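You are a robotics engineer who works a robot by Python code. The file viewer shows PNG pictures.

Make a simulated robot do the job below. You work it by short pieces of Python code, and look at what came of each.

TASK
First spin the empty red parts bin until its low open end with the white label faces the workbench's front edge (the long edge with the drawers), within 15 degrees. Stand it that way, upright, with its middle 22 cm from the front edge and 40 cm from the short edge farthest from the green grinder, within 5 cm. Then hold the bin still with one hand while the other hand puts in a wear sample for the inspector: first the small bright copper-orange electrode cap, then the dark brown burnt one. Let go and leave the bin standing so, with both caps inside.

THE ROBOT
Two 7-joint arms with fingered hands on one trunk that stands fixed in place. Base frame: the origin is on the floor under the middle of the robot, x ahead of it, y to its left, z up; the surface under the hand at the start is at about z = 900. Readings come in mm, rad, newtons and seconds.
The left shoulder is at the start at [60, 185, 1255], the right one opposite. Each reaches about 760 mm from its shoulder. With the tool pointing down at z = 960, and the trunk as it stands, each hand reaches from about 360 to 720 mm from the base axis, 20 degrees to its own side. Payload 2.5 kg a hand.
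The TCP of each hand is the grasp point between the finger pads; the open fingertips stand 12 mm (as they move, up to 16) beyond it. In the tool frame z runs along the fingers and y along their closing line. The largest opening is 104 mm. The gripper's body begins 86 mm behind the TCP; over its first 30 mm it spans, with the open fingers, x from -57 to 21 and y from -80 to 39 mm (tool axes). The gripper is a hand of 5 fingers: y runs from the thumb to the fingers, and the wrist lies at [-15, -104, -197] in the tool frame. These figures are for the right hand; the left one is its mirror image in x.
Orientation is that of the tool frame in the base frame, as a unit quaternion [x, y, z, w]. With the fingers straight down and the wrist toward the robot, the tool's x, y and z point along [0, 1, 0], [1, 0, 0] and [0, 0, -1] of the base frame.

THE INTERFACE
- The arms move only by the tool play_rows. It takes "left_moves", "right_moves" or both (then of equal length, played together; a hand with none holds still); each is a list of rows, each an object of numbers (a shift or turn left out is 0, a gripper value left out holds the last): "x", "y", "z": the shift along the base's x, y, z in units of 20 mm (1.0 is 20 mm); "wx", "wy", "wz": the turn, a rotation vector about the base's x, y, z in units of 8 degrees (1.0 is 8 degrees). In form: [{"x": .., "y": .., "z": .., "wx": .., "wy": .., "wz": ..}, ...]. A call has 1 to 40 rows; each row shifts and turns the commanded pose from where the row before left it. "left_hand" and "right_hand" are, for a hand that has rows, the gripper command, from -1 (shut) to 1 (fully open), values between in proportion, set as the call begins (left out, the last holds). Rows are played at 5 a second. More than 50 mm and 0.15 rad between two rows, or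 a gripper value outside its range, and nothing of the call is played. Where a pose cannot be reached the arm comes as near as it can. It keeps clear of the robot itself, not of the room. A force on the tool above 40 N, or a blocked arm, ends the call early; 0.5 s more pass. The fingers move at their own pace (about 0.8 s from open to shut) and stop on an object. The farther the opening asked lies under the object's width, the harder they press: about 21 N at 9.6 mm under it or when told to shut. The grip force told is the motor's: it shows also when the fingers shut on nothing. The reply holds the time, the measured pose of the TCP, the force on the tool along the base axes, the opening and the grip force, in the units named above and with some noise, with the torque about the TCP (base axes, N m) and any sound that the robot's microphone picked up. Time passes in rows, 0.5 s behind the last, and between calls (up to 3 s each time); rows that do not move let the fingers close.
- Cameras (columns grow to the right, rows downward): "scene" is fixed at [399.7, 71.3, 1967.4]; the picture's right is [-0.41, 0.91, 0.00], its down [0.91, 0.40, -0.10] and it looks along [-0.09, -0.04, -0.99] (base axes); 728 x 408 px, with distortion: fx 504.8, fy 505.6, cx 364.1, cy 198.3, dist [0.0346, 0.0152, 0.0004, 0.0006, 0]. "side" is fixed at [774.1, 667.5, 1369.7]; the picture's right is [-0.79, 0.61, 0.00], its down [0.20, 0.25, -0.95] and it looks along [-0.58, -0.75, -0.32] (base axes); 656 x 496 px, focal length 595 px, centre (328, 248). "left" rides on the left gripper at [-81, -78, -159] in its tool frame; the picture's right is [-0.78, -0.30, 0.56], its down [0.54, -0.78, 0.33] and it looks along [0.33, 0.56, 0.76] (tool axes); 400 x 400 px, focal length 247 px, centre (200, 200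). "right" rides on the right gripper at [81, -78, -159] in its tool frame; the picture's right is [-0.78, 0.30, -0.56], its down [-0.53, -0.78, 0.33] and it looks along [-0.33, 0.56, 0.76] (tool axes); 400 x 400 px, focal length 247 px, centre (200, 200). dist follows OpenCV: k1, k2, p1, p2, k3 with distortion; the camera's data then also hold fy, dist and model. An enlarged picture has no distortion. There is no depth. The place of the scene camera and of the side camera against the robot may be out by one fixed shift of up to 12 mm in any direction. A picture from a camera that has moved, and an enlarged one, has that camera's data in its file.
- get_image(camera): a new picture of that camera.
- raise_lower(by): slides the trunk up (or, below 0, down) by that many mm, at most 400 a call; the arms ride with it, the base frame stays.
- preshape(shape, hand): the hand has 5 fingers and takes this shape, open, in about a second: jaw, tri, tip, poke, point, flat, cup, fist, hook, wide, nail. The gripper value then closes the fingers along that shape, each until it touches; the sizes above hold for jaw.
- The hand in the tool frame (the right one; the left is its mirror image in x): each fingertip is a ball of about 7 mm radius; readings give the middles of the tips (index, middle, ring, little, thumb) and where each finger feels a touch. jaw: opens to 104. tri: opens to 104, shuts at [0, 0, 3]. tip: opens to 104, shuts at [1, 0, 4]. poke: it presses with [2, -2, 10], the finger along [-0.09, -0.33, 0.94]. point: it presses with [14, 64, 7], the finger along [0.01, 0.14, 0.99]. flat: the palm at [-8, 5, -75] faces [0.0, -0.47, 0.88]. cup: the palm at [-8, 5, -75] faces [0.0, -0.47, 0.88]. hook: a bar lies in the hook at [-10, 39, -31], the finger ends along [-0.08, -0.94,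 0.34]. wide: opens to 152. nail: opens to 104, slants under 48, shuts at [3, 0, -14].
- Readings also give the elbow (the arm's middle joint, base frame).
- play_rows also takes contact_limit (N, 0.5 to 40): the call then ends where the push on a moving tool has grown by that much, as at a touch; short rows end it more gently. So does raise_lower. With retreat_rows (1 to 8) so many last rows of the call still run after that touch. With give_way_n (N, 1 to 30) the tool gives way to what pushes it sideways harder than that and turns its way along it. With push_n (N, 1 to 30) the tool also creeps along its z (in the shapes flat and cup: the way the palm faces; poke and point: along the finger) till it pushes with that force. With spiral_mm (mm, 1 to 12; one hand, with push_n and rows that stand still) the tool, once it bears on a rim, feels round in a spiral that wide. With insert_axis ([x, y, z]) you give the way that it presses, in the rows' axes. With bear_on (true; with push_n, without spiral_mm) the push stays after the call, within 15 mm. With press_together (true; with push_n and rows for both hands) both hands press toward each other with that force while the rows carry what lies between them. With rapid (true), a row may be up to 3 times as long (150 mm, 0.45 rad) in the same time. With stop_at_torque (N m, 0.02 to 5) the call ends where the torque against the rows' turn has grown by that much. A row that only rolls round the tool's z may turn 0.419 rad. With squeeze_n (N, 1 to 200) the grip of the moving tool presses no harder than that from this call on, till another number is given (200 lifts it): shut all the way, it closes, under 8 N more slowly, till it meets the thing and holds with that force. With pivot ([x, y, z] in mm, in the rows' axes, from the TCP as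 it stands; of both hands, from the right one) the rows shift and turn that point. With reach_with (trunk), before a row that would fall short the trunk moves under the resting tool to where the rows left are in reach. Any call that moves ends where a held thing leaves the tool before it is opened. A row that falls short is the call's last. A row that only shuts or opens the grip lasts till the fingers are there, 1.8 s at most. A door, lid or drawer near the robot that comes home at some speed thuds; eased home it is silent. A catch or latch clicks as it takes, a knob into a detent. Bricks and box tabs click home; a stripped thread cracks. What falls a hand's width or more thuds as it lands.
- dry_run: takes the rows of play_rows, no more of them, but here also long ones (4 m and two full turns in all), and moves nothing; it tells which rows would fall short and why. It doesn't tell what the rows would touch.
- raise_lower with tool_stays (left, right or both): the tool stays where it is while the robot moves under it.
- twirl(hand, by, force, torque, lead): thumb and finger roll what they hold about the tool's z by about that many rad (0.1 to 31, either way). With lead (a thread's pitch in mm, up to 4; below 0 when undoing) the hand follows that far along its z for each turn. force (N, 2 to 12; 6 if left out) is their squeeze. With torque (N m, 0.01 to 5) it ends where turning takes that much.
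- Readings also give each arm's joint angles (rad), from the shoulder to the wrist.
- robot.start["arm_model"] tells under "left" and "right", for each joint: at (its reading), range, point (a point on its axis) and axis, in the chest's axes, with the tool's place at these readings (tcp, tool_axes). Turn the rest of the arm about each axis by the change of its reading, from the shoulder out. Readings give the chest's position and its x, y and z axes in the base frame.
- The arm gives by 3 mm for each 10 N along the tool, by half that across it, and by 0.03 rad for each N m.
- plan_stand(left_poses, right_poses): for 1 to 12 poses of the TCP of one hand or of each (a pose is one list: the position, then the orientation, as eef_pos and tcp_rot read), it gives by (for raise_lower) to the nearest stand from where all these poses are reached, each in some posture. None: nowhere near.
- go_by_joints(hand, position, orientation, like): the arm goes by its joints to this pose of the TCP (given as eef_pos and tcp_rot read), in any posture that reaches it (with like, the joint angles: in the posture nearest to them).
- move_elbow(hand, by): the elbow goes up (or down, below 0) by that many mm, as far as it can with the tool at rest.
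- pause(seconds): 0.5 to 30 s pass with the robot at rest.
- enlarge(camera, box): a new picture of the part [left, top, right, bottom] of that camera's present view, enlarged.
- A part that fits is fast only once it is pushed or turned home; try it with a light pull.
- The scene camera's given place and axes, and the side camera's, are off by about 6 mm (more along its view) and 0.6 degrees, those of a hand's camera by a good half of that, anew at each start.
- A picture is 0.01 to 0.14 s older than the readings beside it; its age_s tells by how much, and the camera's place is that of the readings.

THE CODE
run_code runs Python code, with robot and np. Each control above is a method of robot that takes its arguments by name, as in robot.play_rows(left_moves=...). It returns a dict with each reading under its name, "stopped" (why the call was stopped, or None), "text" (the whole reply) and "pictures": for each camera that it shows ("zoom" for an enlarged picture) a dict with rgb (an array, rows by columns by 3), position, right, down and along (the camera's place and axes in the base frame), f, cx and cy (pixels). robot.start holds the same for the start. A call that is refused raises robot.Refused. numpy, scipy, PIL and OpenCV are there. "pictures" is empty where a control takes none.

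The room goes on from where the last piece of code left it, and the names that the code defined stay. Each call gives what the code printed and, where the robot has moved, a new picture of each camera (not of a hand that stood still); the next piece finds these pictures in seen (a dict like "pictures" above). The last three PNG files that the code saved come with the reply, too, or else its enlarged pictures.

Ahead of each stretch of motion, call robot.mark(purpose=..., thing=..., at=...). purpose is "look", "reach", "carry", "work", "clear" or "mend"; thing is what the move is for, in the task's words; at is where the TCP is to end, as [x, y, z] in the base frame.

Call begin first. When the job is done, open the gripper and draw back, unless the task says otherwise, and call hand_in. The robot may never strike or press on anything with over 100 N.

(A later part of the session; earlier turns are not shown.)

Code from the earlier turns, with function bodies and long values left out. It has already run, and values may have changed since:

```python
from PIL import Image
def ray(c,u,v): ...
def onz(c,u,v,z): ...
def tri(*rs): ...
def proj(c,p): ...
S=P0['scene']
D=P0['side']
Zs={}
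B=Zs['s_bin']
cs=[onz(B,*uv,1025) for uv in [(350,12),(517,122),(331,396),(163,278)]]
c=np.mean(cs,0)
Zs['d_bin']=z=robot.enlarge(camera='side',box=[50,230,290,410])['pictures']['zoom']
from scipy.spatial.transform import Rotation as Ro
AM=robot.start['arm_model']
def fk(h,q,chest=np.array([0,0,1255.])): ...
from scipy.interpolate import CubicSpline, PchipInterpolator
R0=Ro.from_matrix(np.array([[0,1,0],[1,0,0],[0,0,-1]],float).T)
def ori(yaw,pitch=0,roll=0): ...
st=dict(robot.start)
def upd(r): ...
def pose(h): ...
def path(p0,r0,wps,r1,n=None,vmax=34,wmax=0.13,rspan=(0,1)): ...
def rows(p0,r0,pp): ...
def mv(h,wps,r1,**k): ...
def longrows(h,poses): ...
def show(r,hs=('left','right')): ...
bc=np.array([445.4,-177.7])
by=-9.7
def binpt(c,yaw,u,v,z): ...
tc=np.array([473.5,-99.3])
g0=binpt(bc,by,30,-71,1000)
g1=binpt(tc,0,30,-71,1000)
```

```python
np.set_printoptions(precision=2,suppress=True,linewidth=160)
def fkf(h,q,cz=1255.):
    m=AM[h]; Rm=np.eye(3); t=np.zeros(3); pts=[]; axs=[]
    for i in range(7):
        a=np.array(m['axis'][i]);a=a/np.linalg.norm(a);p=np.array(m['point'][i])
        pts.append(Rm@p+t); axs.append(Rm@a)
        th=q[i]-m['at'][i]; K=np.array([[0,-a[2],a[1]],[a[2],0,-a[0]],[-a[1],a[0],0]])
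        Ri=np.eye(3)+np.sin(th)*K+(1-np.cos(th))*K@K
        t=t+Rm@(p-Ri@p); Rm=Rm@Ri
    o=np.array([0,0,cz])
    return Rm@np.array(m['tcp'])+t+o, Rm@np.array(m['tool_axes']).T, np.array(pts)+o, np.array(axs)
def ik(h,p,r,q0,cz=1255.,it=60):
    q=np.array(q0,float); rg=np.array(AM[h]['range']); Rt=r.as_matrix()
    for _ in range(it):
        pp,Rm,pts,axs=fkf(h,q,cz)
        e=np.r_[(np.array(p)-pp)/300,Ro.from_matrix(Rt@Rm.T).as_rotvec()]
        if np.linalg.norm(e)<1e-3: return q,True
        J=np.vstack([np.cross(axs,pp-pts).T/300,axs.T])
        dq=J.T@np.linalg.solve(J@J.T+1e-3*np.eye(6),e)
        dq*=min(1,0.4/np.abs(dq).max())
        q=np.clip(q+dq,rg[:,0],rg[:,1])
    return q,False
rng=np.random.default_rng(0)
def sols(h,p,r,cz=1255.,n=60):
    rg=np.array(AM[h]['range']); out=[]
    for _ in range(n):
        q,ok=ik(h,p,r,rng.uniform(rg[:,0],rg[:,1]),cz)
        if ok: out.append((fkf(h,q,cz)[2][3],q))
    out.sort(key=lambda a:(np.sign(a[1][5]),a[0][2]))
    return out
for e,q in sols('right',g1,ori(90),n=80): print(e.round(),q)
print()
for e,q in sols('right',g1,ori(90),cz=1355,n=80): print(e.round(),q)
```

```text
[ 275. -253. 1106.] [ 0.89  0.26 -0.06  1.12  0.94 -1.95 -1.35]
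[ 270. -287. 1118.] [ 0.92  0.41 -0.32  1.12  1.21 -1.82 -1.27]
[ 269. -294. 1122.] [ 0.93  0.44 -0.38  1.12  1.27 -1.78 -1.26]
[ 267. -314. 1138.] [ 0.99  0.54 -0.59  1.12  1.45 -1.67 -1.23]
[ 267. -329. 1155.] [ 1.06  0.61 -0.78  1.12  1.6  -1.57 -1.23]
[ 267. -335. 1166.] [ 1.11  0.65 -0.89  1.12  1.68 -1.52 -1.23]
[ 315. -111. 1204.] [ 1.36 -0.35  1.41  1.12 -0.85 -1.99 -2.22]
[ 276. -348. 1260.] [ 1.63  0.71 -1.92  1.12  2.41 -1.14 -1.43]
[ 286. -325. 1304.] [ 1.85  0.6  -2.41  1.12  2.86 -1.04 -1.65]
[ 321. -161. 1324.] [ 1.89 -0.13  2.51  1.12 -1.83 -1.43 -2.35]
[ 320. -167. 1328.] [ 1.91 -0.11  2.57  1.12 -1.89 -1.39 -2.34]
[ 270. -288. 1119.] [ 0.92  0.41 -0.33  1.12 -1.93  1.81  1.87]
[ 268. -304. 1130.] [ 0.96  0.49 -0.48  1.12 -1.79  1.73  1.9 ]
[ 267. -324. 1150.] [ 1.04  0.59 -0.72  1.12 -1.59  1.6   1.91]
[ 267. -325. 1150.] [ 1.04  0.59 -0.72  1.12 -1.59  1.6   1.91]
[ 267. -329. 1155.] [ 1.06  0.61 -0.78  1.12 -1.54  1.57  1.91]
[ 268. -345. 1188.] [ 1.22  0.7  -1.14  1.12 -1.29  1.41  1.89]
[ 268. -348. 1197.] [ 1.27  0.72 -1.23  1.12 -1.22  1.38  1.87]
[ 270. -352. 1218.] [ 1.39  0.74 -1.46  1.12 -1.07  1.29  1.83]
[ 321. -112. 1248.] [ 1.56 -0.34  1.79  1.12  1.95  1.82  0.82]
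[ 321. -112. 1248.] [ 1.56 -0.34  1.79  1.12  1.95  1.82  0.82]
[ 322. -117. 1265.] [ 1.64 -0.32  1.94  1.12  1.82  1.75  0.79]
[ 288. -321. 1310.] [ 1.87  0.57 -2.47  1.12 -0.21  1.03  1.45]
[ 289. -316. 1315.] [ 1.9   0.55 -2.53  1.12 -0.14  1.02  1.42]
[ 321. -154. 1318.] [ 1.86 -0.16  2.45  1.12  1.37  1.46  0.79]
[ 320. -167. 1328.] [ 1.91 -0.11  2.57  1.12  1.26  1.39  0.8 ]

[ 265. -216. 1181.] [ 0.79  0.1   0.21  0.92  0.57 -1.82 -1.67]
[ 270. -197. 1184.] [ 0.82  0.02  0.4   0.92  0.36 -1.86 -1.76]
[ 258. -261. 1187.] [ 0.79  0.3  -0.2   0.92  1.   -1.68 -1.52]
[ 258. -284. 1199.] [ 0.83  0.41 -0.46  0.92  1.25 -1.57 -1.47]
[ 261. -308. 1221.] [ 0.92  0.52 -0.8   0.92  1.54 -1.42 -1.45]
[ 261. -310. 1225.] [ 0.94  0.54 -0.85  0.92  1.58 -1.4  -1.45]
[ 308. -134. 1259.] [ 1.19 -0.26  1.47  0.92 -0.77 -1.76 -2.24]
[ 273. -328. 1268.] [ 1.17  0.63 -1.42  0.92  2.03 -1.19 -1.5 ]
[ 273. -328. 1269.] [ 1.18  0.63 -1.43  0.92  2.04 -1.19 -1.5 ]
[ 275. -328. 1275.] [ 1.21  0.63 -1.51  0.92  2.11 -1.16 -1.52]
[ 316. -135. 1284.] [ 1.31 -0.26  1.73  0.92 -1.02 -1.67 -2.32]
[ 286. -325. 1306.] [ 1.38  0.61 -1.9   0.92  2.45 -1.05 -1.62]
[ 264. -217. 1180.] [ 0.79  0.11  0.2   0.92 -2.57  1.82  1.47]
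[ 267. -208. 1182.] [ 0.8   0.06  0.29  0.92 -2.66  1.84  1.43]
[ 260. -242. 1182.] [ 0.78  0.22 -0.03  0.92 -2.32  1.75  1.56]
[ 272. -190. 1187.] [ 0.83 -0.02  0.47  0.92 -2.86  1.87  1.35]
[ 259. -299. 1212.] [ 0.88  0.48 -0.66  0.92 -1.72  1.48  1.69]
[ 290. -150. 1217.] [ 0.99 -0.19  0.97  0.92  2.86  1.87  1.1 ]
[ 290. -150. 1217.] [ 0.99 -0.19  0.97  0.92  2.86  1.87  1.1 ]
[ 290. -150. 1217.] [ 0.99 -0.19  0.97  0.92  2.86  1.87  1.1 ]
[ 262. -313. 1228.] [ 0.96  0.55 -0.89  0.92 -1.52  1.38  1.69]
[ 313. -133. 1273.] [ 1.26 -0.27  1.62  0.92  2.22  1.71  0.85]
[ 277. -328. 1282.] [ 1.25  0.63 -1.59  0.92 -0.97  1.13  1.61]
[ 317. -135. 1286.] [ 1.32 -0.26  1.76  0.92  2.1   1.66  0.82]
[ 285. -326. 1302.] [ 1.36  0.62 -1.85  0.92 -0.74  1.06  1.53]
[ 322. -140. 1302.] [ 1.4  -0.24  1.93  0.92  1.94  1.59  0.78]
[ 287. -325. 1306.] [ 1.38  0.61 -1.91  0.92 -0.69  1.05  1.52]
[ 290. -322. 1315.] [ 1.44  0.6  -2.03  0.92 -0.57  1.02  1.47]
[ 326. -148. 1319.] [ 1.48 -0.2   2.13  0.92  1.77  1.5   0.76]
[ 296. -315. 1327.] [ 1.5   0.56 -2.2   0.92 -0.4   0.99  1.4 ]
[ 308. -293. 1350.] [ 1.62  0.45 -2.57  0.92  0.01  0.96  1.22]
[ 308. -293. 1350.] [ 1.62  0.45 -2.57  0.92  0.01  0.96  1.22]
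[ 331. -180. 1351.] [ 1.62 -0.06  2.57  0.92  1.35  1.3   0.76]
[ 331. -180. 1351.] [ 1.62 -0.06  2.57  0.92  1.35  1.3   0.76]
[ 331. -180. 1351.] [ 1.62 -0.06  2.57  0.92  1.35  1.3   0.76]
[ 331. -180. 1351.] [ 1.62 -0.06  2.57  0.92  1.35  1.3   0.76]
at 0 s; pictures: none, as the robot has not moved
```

```python
pre=g0+[0,0,100]
qs=np.array(st['right_joint angles'])
cands=[]
for q0 in ([1.2,.65,-.9,1.4,1.6,-1.6,-1.2],[1.6,.7,-1.5,1.4,2.0,-1.4,-1.2],[1.2,.65,-.9,1.4,-1.6,1.6,1.9]):
    q,ok=ik('right',pre,ori(90+by),q0); print(ok,q,fkf('right',q)[2][3].round()); cands.append(q)
    a=np.array(st['right_eef_pos']); d=(pre-a)/np.linalg.norm(pre-a)
    for s in np.linspace(0,1,9):
        p,Rm,pts,_=fkf('right',qs+(q-qs)*s)
        print('   ',p.round(),'dev',round(np.linalg.norm(np.cross(p-a,d))),'cam',(p+Rm@[81,-78,-159]).round(),'z',Rm[:,2],'elbow',pts[3].round())
for yw in (-45,-60):
    print(yw,robot.dry_run(left_moves=longrows('left',[([266,286,985],ori(yw)),([266,286,915],ori(yw)),([275,280,960],ori(yw)),([400,130,1040],ori((yw-15)/2)),([440,-20,1075],ori(-15)),([440,-110,1060],ori(-15)),([440,-110,920],ori(-15)),([440,-110,1070],ori(-15)),([470,20,1070],ori(-15)),([489,87,1000],ori(-15)),([489,87,915],ori(-15))]))['text'])
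    for e,q in sols('left',[266,286,915],ori(yw),n=60):
        if q[5]<0: print(e.round(),q)
```

```text
True [ 1.16  0.94 -0.73  1.36  1.79 -1.67 -1.01] [ 221. -396. 1200.]
    [ 496. -191. 1303.] dev 1 cam [ 418. -110. 1462.] z [ 0.  0. -1.] elbow [ 268. -346. 1318.]
    [ 485.  -75. 1330.] dev 104 cam [ 413. -122. 1505.] z [-0.12  0.59 -0.8 ] elbow [ 267. -353. 1300.]
    [ 464.  -25. 1431.] dev 133 cam [ 435. -183. 1541.] z [-0.3   0.94 -0.18] elbow [ 265. -360. 1283.]
    [ 492.  -77. 1540.] dev 57 cam [ 483. -271. 1525.] z [-0.23  0.79  0.57] elbow [ 261. -366. 1267.]
    [ 575. -197. 1566.] dev 93 cam [ 528. -340. 1443.] z [0.17 0.23 0.96] elbow [ 255. -372. 1251.]
    [ 659. -306. 1468.] dev 214 cam [ 531. -359. 1331.] z [ 0.66 -0.33  0.68] elbow [ 248. -379. 1237.]
    [ 675. -341. 1297.] dev 234 cam [ 487. -336. 1248.] z [ 0.85 -0.53 -0.06] elbow [ 240. -384. 1223.]
    [ 599. -304. 1151.] dev 144 cam [ 421. -310. 1229.] z [ 0.57 -0.32 -0.75] elbow [ 231. -390. 1211.]
    [ 463. -253. 1100.] dev 0 cam [ 370. -316. 1259.] z [ 0. -0. -1.] elbow [ 221. -396. 1200.]
True [ 1.59  1.07 -1.44  1.36  2.13 -1.42 -1.12] [ 208. -412. 1260.]
    [ 496. -191. 1303.] dev 1 cam [ 418. -110. 1462.] z [ 0.  0. -1.] elbow [ 268. -346. 1318.]
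    [ 477.  -81. 1317.] dev 103 cam [ 413. -116. 1498.] z [-0.16  0.53 -0.83] elbow [ 263. -356. 1310.]
    [ 454.  -22. 1401.] dev 146 cam [ 437. -165. 1533.] z [-0.35  0.89 -0.28] elbow [ 257. -365. 1302.]
    [ 485.  -49. 1505.] dev 89 cam [ 490. -243. 1523.] z [-0.26  0.86  0.45] elbow [ 250. -373. 1294.]
    [ 573. -146. 1541.] dev 50 cam [ 536. -315. 1450.] z [0.19 0.43 0.89] elbow [ 243. -382. 1286.]
    [ 661. -256. 1460.] dev 181 cam [ 539. -349. 1341.] z [ 0.71 -0.12  0.7 ] elbow [ 235. -390. 1279.]
    [ 678. -315. 1298.] dev 221 cam [ 490. -341. 1253.] z [ 0.91 -0.42 -0.  ] elbow [ 227. -398. 1272.]
    [ 598. -302. 1151.] dev 143 cam [ 420. -318. 1228.] z [ 0.61 -0.33 -0.72] elbow [ 217. -405. 1266.]
    [ 463. -253. 1100.] dev 0 cam [ 370. -316. 1259.] z [ 0. -0. -1.] elbow [ 208. -412. 1260.]
True [ 1.14  0.94 -0.71  1.35 -1.36  1.68  2.13] [ 222. -395. 1198.]
    [ 496. -191. 1303.] dev 1 cam [ 418. -110. 1462.] z [ 0.  0. -1.] elbow [ 268. -346. 1318.]
    [ 506. -175. 1283.] dev 24 cam [ 476. -142. 1472.] z [-0.01  0.41 -0.91] elbow [ 267. -353. 1300.]
    [ 522. -172. 1267.] dev 42 cam [ 522. -202. 1459.] z [ 0.13  0.68 -0.72] elbow [ 265. -359. 1283.]
    [ 538. -182. 1247.] dev 56 cam [ 542. -274. 1419.] z [ 0.39  0.75 -0.53] elbow [ 261. -366. 1266.]
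    [ 547. -203. 1220.] dev 65 cam [ 528. -336. 1361.] z [ 0.64  0.62 -0.46] elbow [ 256. -372. 1250.]
    [ 543. -227. 1186.] dev 66 cam [ 485. -371. 1303.] z [ 0.76  0.36 -0.54] elbow [ 249. -378. 1235.]
    [ 524. -246. 1150.] dev 54 cam [ 429. -373. 1263.] z [ 0.68  0.1  -0.72] elbow [ 241. -384. 1222.]
    [ 495. -255. 1119.] dev 30 cam [ 385. -349. 1249.] z [ 0.4  -0.04 -0.92] elbow [ 232. -389. 1209.]
    [ 463. -253. 1100.] dev 0 cam [ 370. -316. 1259.] z [ 0. -0. -1.] elbow [ 222. -395. 1198.]
-45 every row is in reach
left fingertips at the last pose, as now bent (base frame): [[543.0, 67.0, 913.0], [549.0, 83.0, 912.0], [554.0, 99.0, 916.0], [555.0, 115.0, 935.0], [432.0, 103.0, 914.0]]
[  8. 242. 995.] [-0.25  0.16  0.76  2.21  1.   -1.87 -1.06]
[  7. 243. 996.] [-0.25  0.16  0.76  2.21  1.   -1.86 -1.06]
[ -26.  286. 1019.] [-0.41  0.34  0.68  2.21  1.13 -1.65 -0.94]
[ -31.  296. 1025.] [-0.44  0.38  0.66  2.21  1.16 -1.61 -0.92]
[ -50.  336. 1059.] [-0.58  0.55  0.61  2.21  1.25 -1.4  -0.84]
[ -52.  342. 1065.] [ 2.54  2.57 -2.54  2.21  1.27 -1.37 -0.83]
[ -57.  365. 1090.] [ 2.44  2.45 -2.56  2.21  1.32 -1.23 -0.79]
[ -38.  430. 1193.] [-1.14  1.09  0.67  2.21  1.5  -0.74 -0.7 ]
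[ -37.  430. 1195.] [-1.15  1.09  0.67  2.21  1.51 -0.74 -0.7 ]
[   1.  449. 1258.] [ 1.36  1.85 -2.05  2.21  1.66 -0.43 -0.71]
[  12.  451. 1271.] [ 1.14  1.83 -1.86  2.21  1.71 -0.36 -0.73]
[  82.  444. 1331.] [-0.11  1.92 -0.86  2.21 -2.86 -0.08 -2.28]
[  82.  444. 1331.] [-0.11  1.92 -0.86  2.21 -2.86 -0.08 -2.28]
[  82.  444. 1331.] [-0.11  1.92 -0.86  2.21 -2.86 -0.08 -2.28]
[ 102.  437. 1343.] [ 2.85  1.15  2.4   2.21 -2.1  -0.14 -3.  ]
-60 every row is in reach
left fingertips at the last pose, as now bent (base frame): [[543.0, 67.0, 913.0], [549.0, 83.0, 912.0], [554.0, 99.0, 916.0], [555.0, 115.0, 935.0], [432.0, 103.0, 914.0]]
[ 32. 257. 995.] [-0.17  0.22  0.73  2.11  1.05 -2.01 -1.25]
[ 32. 257. 995.] [-0.17  0.22  0.73  2.11  1.05 -2.01 -1.25]
[ 32. 257. 995.] [-0.17  0.22  0.73  2.11  1.05 -2.01 -1.25]
[  17.  275. 1003.] [-0.23  0.29  0.69  2.11  1.12 -1.92 -1.2 ]
[ -24.  344. 1052.] [-0.47  0.59  0.57  2.11  1.34 -1.56 -1.07]
[ -33.  379. 1091.] [-0.61  0.77  0.53  2.11  1.45 -1.35 -1.03]
[  25.  453. 1263.] [ 1.2   1.77 -1.86  2.11  2.   -0.55 -1.18]
[  27.  454. 1265.] [ 1.14  1.77 -1.81  2.11  2.01 -0.54 -1.19]
[  37.  454. 1276.] [ 0.84  1.76 -1.55  2.11  2.1  -0.49 -1.25]
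[  37.  454. 1277.] [ 0.83  1.76 -1.54  2.11  2.1  -0.49 -1.25]
[  43.  454. 1284.] [ 0.65  1.77 -1.39  2.11  2.16 -0.46 -1.29]
[  56.  453. 1297.] [ 0.32  1.79 -1.11  2.11  2.29 -0.4  -1.4 ]
[  56.  452. 1297.] [ 0.31  1.79 -1.1   2.11  2.3  -0.4  -1.4 ]
[  79.  448. 1317.] [-0.07  1.86 -0.8   2.11  2.62 -0.32 -1.67]
[  87.  446. 1324.] [ 2.97  1.25  2.41  2.11  2.76 -0.3  -1.8 ]
[  87.  446. 1324.] [ 2.97  1.25  2.41  2.11  2.76 -0.3  -1.8 ]
[  92.  444. 1328.] [-0.23  1.91 -0.7   2.11  2.86 -0.29 -1.89]
[ 121.  433. 1345.] [-0.44  2.02 -0.58  2.11 -2.86 -0.29 -2.39]
[ 121.  433. 1345.] [-0.44  2.02 -0.58  2.11 -2.86 -0.29 -2.39]
[ 121.  433. 1345.] [-0.44  2.02 -0.58  2.11 -2.86 -0.29 -2.39]
[ 121.  433. 1345.] [-0.44  2.02 -0.58  2.11 -2.86 -0.29 -2.39]
[ 178.  401. 1368.] [-0.7   2.25 -0.52  2.11 -2.15 -0.46 -3.  ]
at 0 s; pictures: scene, side
```

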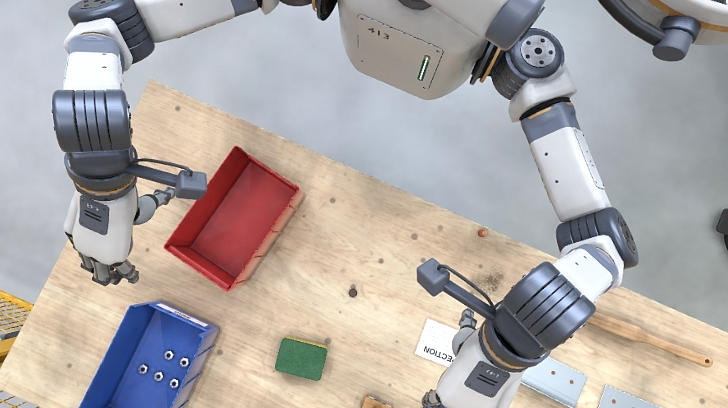

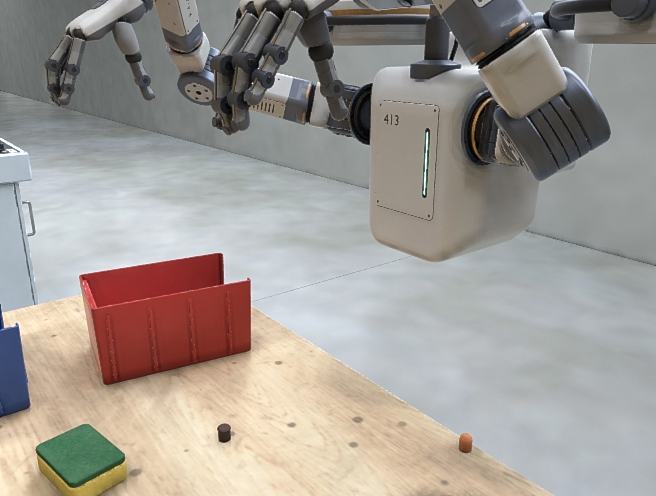

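```python
pre=g0+[0,0,90]
q,ok=ik('right',pre,ori(90+by),[1.45,1.0,-1.2,1.36,-1.1,1.5,2.05]); print(ok,q)
robot.mark(purpose='reach',thing='red parts bin',at=[float(v) for v in g0])
r=robot.go_by_joints(hand='right',position=[float(v) for v in pre],orientation=[float(v) for v in ori(90+by).as_quat()],like=[float(v) for v in q])
show(r,('right',))
```

```text
True [ 1.41  1.05 -1.21  1.36 -1.12  1.47  2.05]
t 5.7 stopped: None
right [ 463.3 -252.5 1090.7] ypr [80.13  0.23 -0.02] F [0.0, -0.6, -0.1] T [0.01, -0.01, 0.0] w 103.3 gf 0.0 
   q [1.422, 1.049, -1.208, 1.36, -1.126, 1.482, 2.063] elbow [212.9, -412.4, 1236.2] 
   tips [[5.8, 58.8, 3.0], [-11.0, 59.3, 2.9], [-28.2, 59.2, 0.3], [-42.9, 56.8, -18.1], [0.1, -58.3, 1.8]]
  | trunk travel left (down, up): [-650.0, 290.0]
  | chest position: [-0.3, -0.1, 1250.4]
at 6 s; pictures: scene, right, side
```

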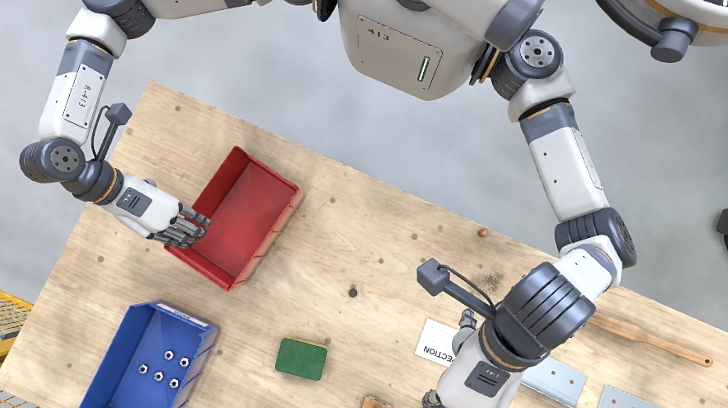

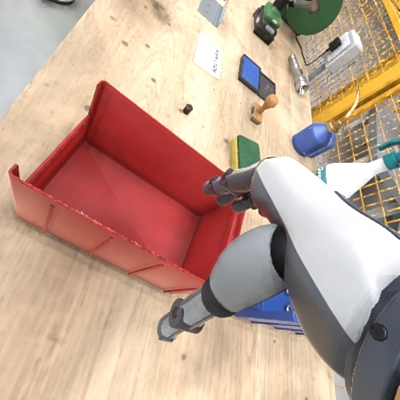

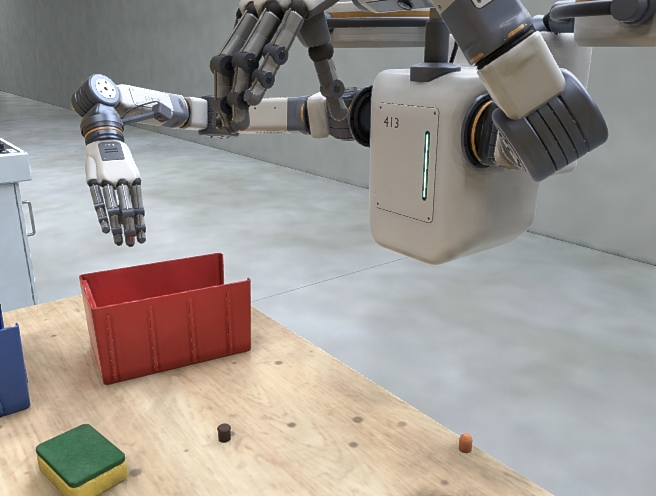

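```python
from PIL import ImageDraw
def overlay(c,segs=(),pts=(),name='ov.png',s=2):
    im=Image.fromarray(c['rgb']).resize((c['rgb'].shape[1]*s,c['rgb'].shape[0]*s),Image.LANCZOS); d=ImageDraw.Draw(im)
    for a,b in segs:
        pp=[tuple((proj(c,np.array(a)+(np.array(b)-np.array(a))*t))*s) for t in np.linspace(0,1,8)]; d.line(pp,fill=(0,255,0),width=1)
    for p in pts:
        u,v=proj(c,p)*s; d.ellipse([u-3,v-3,u+3,v+3],outline=(0,255,255))
    im.save(name)
def binsegs(c,yaw):
    t=[binpt(c,yaw,u,v,1025) for u,v in[(-116,-73.5),(116,-73.5),(116,73.5),(-116,73.5)]]
    b=[binpt(c,yaw,u,v,900) for u,v in[(-112,-69),(112,-69),(112,69),(-112,69)]]
    return [(t[i],t[(i+1)%4]) for i in range(4)]+[(b[i],b[(i+1)%4]) for i in range(4)]+list(zip(t,b))
def tipsw(h):
    p,r=pose(h); return [p+r.apply(t) for t in st[h+'_fingertips']]
R1=seen['right']
overlay(R1,binsegs(bc,by),tipsw('right')+[[489,87.4,919],[267,286,921]],'ov1.png')
overlay(seen['side'],[],tipsw('right')+tipsw('left'),'ov2.png')
```

```text
at 6 s; pictures: ov1.png, ov2.png
```

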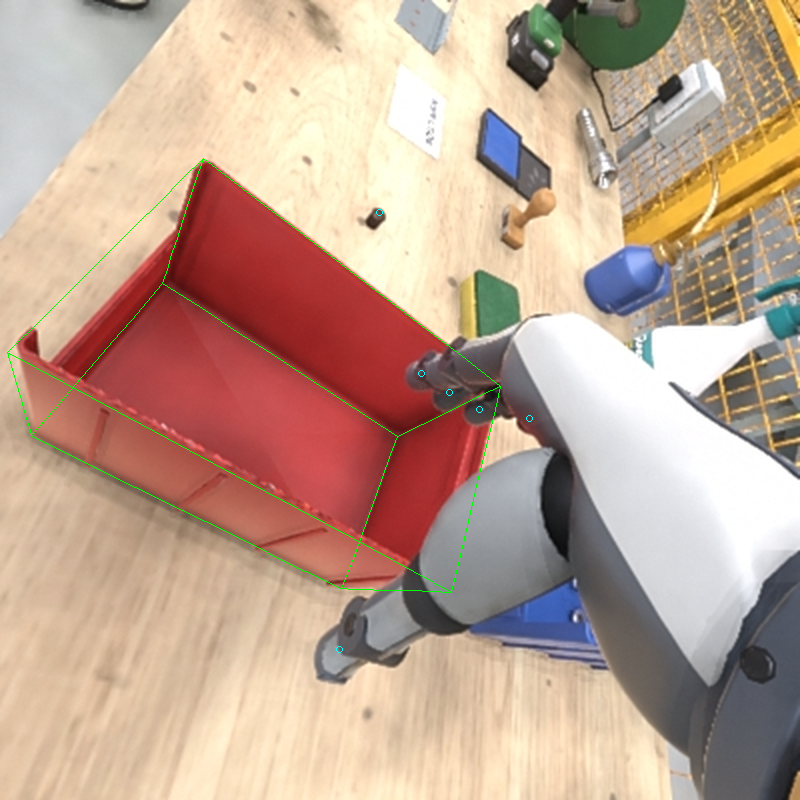

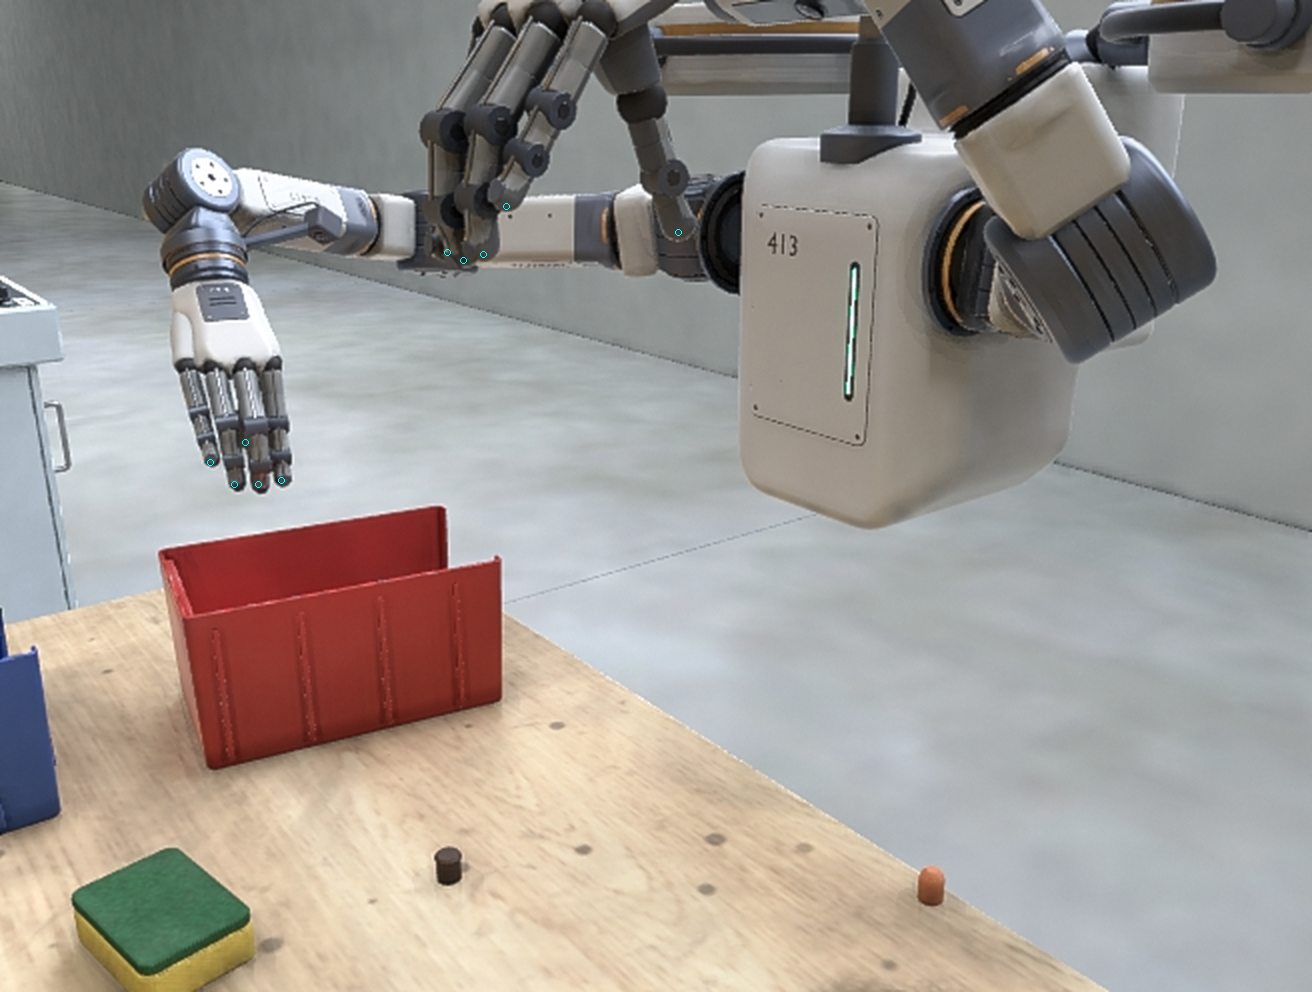

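```python
g0=binpt(bc,by,30,-68.5,998); g1=binpt(tc,0,30,-68.5,998)
YL=-55
lrows=mv('left',[[330,282,1090],[267,286,980]],ori(YL),n=16)
rrows=mv('right',[g0],ori(90+by),n=16)
d=robot.dry_run(left_moves=lrows,right_moves=rrows); print(d['text'])
if 'fall short' not in d['text']:
    robot.mark(purpose='reach',thing='red parts bin (right hand); copper-orange electrode cap (left hand)',at=[float(v) for v in g0])
    r=robot.preshape(shape='tri',hand='left'); show(r,('left',))
    r=robot.play_rows(left_moves=lrows,right_moves=rrows,left_hand=-0.1,right_hand=-0.1); show(r)
```

```text
every row is in reach
left fingertips at the last pose, as now bent (base frame): [[295.0, 236.0, 978.0], [310.0, 245.0, 977.0], [324.0, 254.0, 981.0], [335.0, 265.0, 1000.0], [233.0, 335.0, 979.0]]
right fingertips at the last pose, as now bent (base frame): [[467.0, -192.0, 995.0], [484.0, -194.0, 994.0], [500.0, -197.0, 998.0], [515.0, -201.0, 1017.0], [453.0, -309.0, 995.0]]
t 6.5 stopped: None
left [ 481.3  232.  1310.3] ypr [0.   0.08 0.08] F [-0.2, 0.2, 0.9] T [0.02, 0.03, 0.01] w 102.2 gf 0.0 
   q [1.712, 0.717, -0.717, 1.513, 1.124, -2.016, 0.529] elbow [267.5, 352.0, 1297.4] 
   tips [[-7.7, 58.1, 3.0], [8.7, 59.0, 3.5], [24.2, -6.6, -53.3], [35.7, -10.2, -55.8], [0.3, -59.4, 2.1]]
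  | trunk travel left (down, up): [-646.0, 294.0]
  | chest position: [-0.3, -0.1, 1250.5]
t 10.2 stopped: None
left [265.8 286.3 979.9] ypr [-54.98  -0.26  -0.32] F [-0.7, 0.7, -0.2] T [0.01, 0.02, 0.01] w 46.9 gf 0.0 
   q [1.045, 1.936, -1.506, 2.255, 2.037, -0.656, -0.998] elbow [-5.9, 443.0, 1291.5] 
   tips [[-8.1, 29.8, 4.1], [8.3, 30.8, 4.1], [25.0, -6.5, -53.7], [35.6, -8.6, -62.1], [0.9, -31.6, 2.8]]
right [ 460.9 -248.3  997.5] ypr [80.24 -0.31  0.37] F [0.3, 0.9, 0.3] T [0.0, -0.03, 0.01] w 46.3 gf 0.0 
   q [1.215, 1.042, -1.25, 1.347, -1.138, 1.283, 1.923] elbow [206.5, -406.1, 1205.8] 
   tips [[6.4, 30.3, 3.9], [-11.6, 31.4, 4.2], [-27.0, 30.8, -0.4], [-42.3, 33.0, -12.6], [-0.4, -30.8, 2.7]]
  | left joints allow a turn about the tool's z of: [3.316, -0.175]
  | right joints allow a turn about the tool's z of: [0.698, -5.236]
  | trunk travel left (down, up): [-646.0, 294.0]
  | chest position: [-0.3, 0.4, 1252.2]
at 10 s; pictures: scene, right, left, side
```

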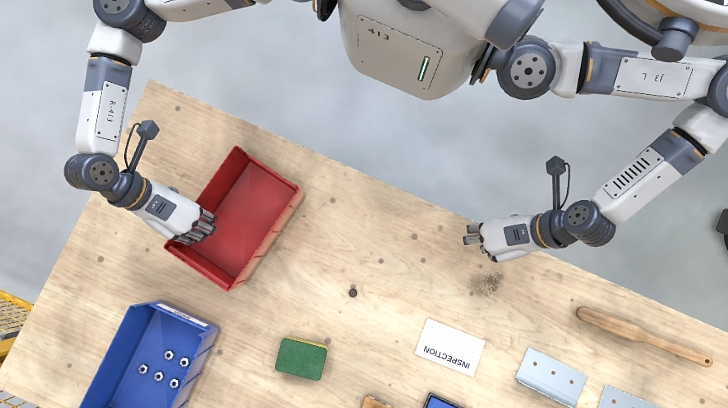

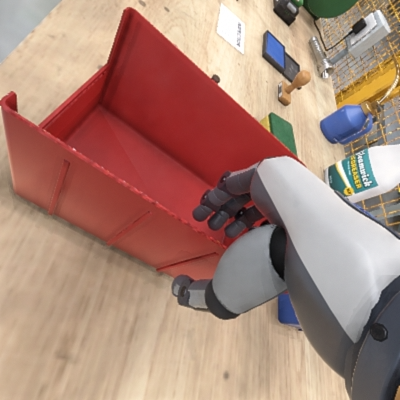

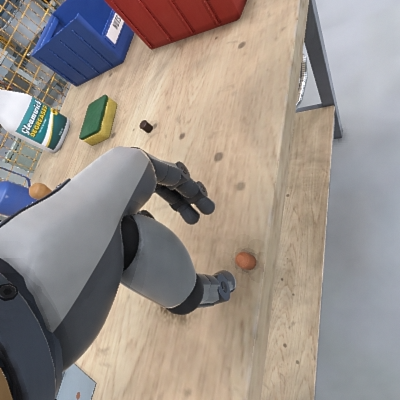

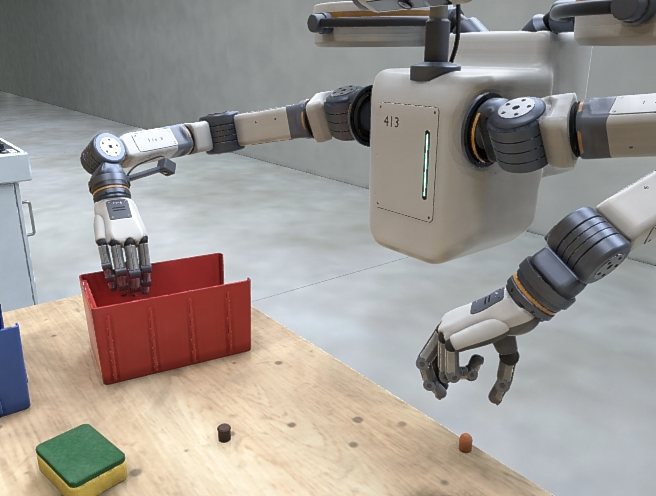

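```python
L2=seen['left']; R2=seen['right']; S2=seen['scene']; D2=seen['side']
za=robot.enlarge(camera='left',box=[220,0,400,180])['pictures']['zoom']
zb=robot.enlarge(camera='left',box=[200,200,400,400])['pictures']['zoom']
zc=robot.enlarge(camera='left',box=[0,0,400,400])['pictures']['zoom']
print(L2['position'])
for uv in [(318,400),(325,250),(335,106)]:
    for z in (150,200,250,300): print(uv,z,onz(L2,*uv,z))
print([onz(L2,*uv,900) for uv in [(300,0),(250,400)]])
```

```text
[ 156.5  304.3 1141. ]
(318, 400) 150 [308.69 606.6  150.  ]
(318, 400) 200 [301.01 591.35 200.  ]
(318, 400) 250 [293.33 576.09 250.  ]
(318, 400) 300 [285.65 560.84 300.  ]
(325, 250) 150 [319.1  142.04 150.  ]
(325, 250) 200 [310.89 150.23 200.  ]
(325, 250) 250 [302.69 158.42 250.  ]
(325, 250) 300 [294.48 166.6  300.  ]
(335, 106) 150 [ 320.34 -479.64  150.  ]
(335, 106) 200 [ 312.07 -440.09  200.  ]
(335, 106) 250 [ 303.81 -400.53  250.  ]
(335, 106) 300 [ 295.54 -360.98  300.  ]
[array([248.96, -73.65, 900.  ]), array([245.14, 399.62, 900.  ])]
at 10 s; pictures: 028_zoom.png, 029_zoom.png, 030_zoom.png
```

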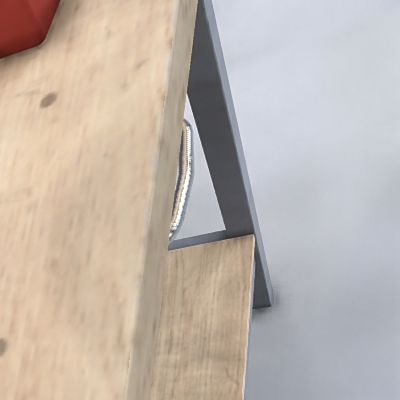

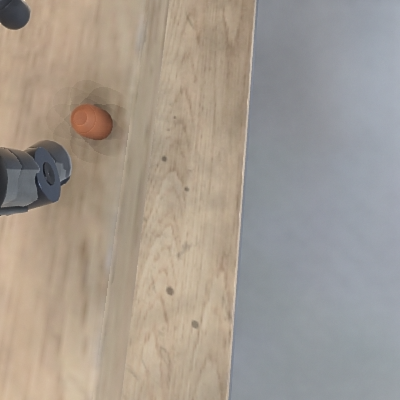

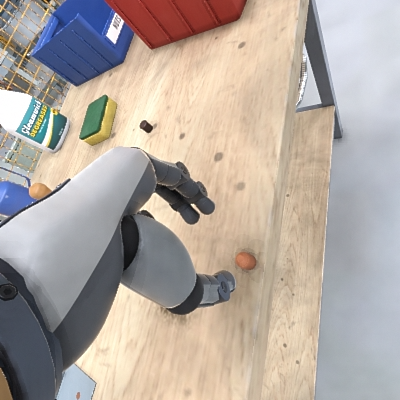

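```python
za=robot.enlarge(camera='left',box=[268,45,338,115])['pictures']['zoom']
Image.fromarray(za['rgb']).resize((900,900),Image.LANCZOS).save('handle.png')
for uv in [(303,54),(305,70),(303,85),(297,105)]:
    print(uv,[onz(L2,*uv,z).round() for z in (820,780,740,600,400,200)])
zb=robot.enlarge(camera='left',box=[220,300,320,400])['pictures']['zoom']
Image.fromarray(zb['rgb']).resize((800,800),Image.LANCZOS).save('under.png')
```

```text
(303, 54) [array([262., -65., 820.]), array([ 276., -111.,  780.]), array([ 289., -157.,  740.]), array([ 335., -318.,  600.]), array([ 401., -549.,  400.]), array([ 467., -779.,  200.])]
(305, 70) [array([256., -30., 820.]), array([269., -72., 780.]), array([ 281., -113.,  740.]), array([ 324., -259.,  600.]), array([ 386., -467.,  400.]), array([ 449., -676.,  200.])]
(303, 85) [array([257.,  -1., 820.]), array([269., -39., 780.]), array([281., -77., 740.]), array([ 325., -210.,  600.]), array([ 387., -400.,  400.]), array([ 450., -590.,  200.])]
(297, 105) [array([262.,  35., 820.]), array([275.,   1., 780.]), array([288., -32., 740.]), array([ 334., -150.,  600.]), array([ 400., -317.,  400.]), array([ 466., -485.,  200.])]
at 10 s; pictures: handle.png, under.png
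```

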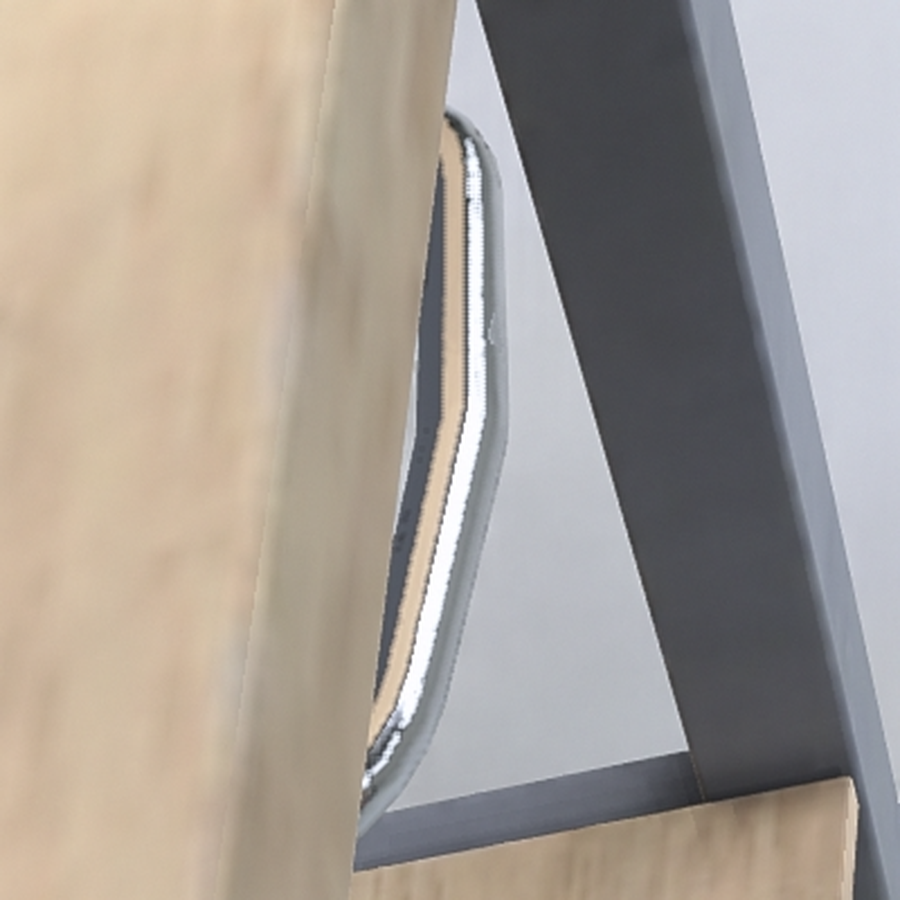

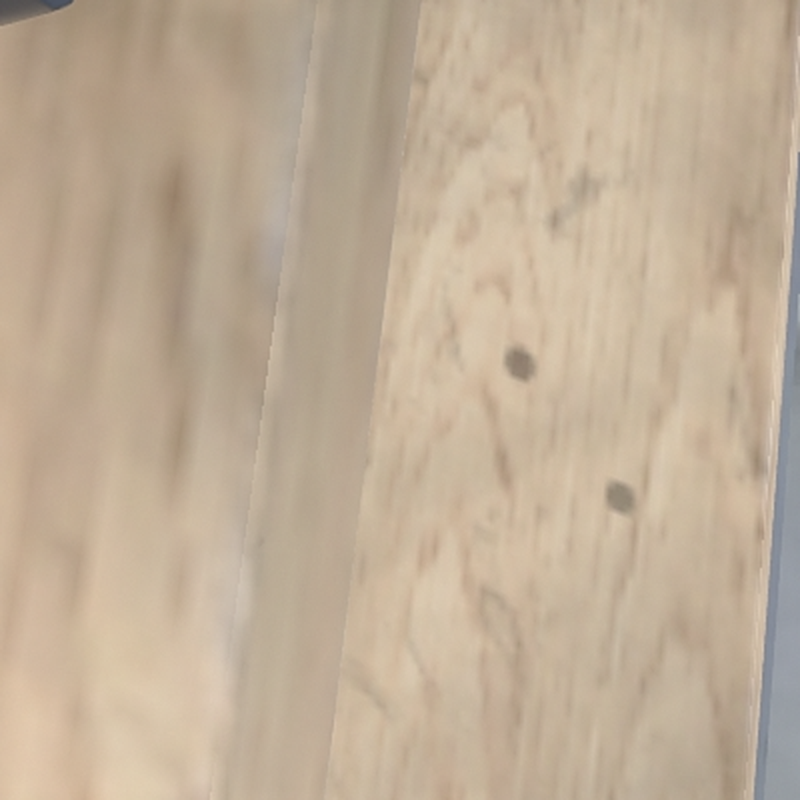

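```python
print('sponge',[onz(S,*uv,930).round() for uv in [(282,338),(327,347),(320,381),(275,370)]])
robot.mark(purpose='reach',thing='red parts bin',at=[float(v) for v in g0])
r=robot.play_rows(right_moves=[{}],right_hand=-1); show(r,('right',))
```

```text
sponge [array([628.,  -7., 930.]), array([607.,  82., 930.]), array([672.,  97., 930.]), array([689.,   6., 930.])]
t 12.7 stopped: None
right [ 460.7 -248.4  997.6] ypr [80.36 -0.32  0.26] F [0.3, 0.3, 0.2] T [0.0, -0.01, 0.13] w 0.0 gf 21.3 
   q [1.215, 1.042, -1.25, 1.347, -1.138, 1.285, 1.92] elbow [206.5, -406.1, 1205.8] 
   tips [[6.9, 1.8, 3.8], [-12.0, 3.3, 4.4], [-27.6, 2.1, 1.4], [-42.6, 1.6, -11.8], [0.5, -9.8, 2.9]]
  | left_mean force: [0.07, 0.03, 0.05]
  | right_mean force: [0.06, 0.33, 0.09]
  | right_touch: [[7.0, -1.8, 4.8], [-9.7, -2.5, 3.6], [-27.9, -3.2, 1.5], [-43.4, -3.6, -12.7], [-0.6, -4.8, 3.1]]
  | right joints allow a turn about the tool's z of: [0.698, -5.236]
  | trunk travel left (down, up): [-646.0, 294.0]
  | chest position: [-0.3, 0.4, 1252.2]
at 13 s; pictures: scene, right, side
```

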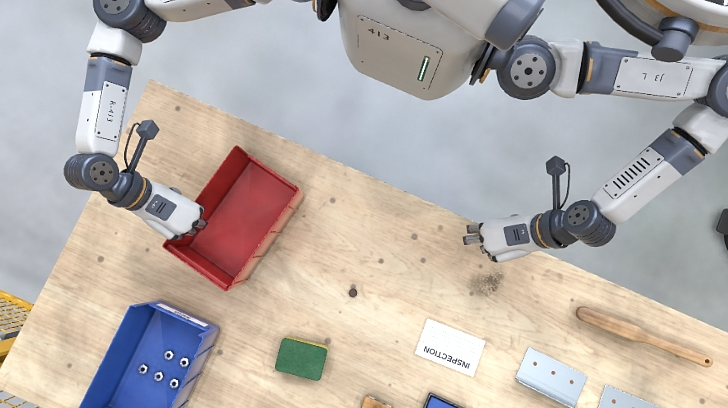

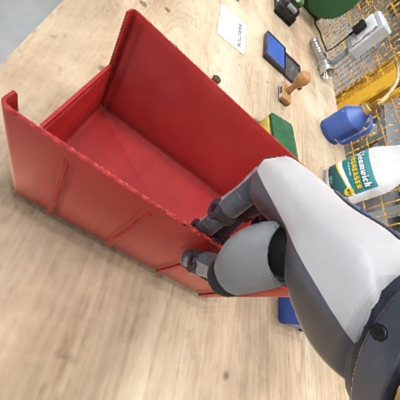

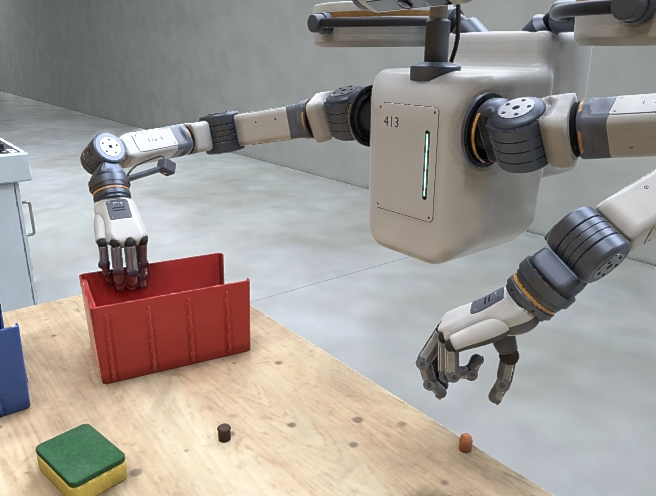

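```python
B=robot.enlarge(camera='scene',box=[100,140,380,297])['pictures']['zoom']
```

```text
at 13 s; pictures: 035_zoom.png
```

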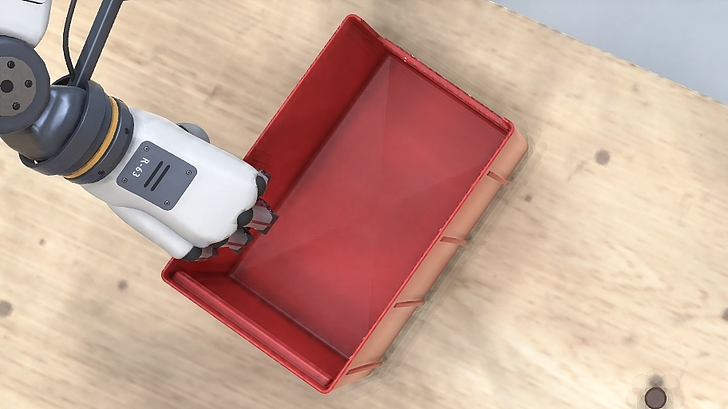

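```python
def binpose(B,uvs):
    cs=[onz(B,*uv,1025) for uv in uvs]; c=np.mean(cs,0)
    d=(cs[3]-cs[0])+(cs[2]-cs[1]); return c[:2],np.degrees(np.arctan2(d[1],d[0]))
c1,y1=binpose(B,[(351,12),(516,123),(326,396),(160,275)]); print(c1,y1)
tc=np.array([472.5,-99.3])   # scene-camera frame: edges at x 252.5, y -499.3
p0,r0=pose('right'); rot=Ro.from_euler('z',-y1,degrees=True)
g1=np.r_[tc,0]+rot.apply(p0-np.r_[c1,0]); g1[2]=998.3; print(g1)
rr=mv('right',[g1],ori(80.3-y1),n=12)
d=robot.dry_run(right_moves=rr); print(d['text'])
if 'fall short' not in d['text']:
    robot.mark(purpose='carry',thing='red parts bin',at=[float(v) for v in g1])
    r=robot.play_rows(right_moves=rr); show(r,('right',))
```

```text
[ 445.7  -179.17] -10.389309153449496
[ 499.74 -164.69  998.3 ]
every row is in reach
right fingertips at the last pose, as now bent (base frame): [[494.0, -164.0, 994.0], [513.0, -163.0, 994.0], [530.0, -164.0, 997.0], [545.0, -164.0, 1010.0], [501.0, -176.0, 995.0]]
t 15.3 stopped: None
right [ 503.4 -167.5  997.8] ypr [90.8   0.12 -0.11] F [-0.4, 0.3, 0.4] T [-0.02, 0.01, 0.04] w 0.0 gf 21.1 
   q [1.295, 0.717, -1.279, 1.122, -1.192, 1.361, 1.866] elbow [268.8, -350.6, 1196.5] 
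   tips [[6.5, 3.6, 4.6], [-12.0, 3.3, 4.4], [-27.0, 2.2, 0.7], [-43.4, 1.5, -12.6], [0.5, -9.8, 2.9]]
  | right_touch: [[6.9, -0.8, 3.8], [-10.3, -3.1, 3.6], [-26.5, -4.3, -0.2], -, [0.7, -4.5, 2.7]]
  | right joints allow a turn about the tool's z of: [0.698, -0.698]
  | trunk travel left (down, up): [-646.0, 294.0]
  | chest position: [-0.1, 0.4, 1252.2]
at 15 s; pictures: scene, right, side
```

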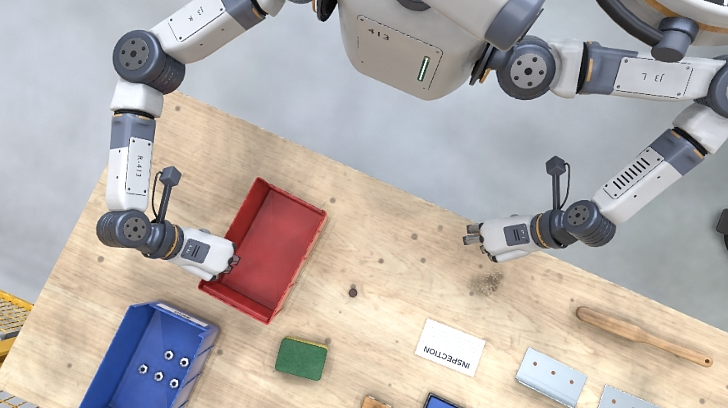

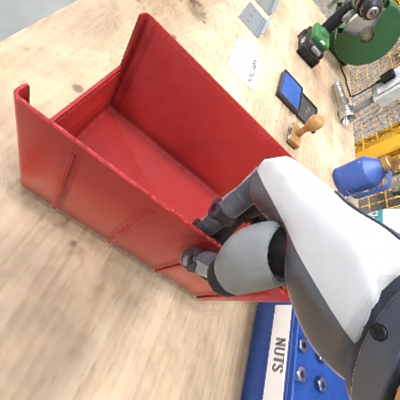

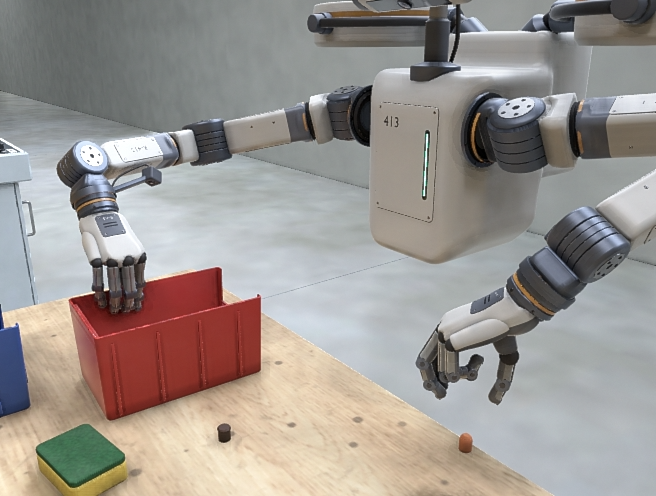

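```python
B=robot.enlarge(camera='scene',box=[120,170,400,327])['pictures']['zoom']
LZ=robot.enlarge(camera='left',box=[170,190,280,300])['pictures']['zoom']
overlay(LZ,[],tipsw('left')+[[267,285.7,921],[267,285.7,900]],'ovl.png')
DZ=robot.enlarge(camera='side',box=[380,330,560,466])['pictures']['zoom']
overlay(DZ,[],tipsw('left')+[[267,285.7,921],[267,285.7,900]],'ovd.png')
Image.fromarray(B['rgb']).save('bin.png')
print(LZ['position'],pose('left')[0])
```

```text
[ 156.8  304.3 1141.4] [266.  286.4 980.1]
at 15 s; pictures: ovl.png, ovd.png, bin.png
```

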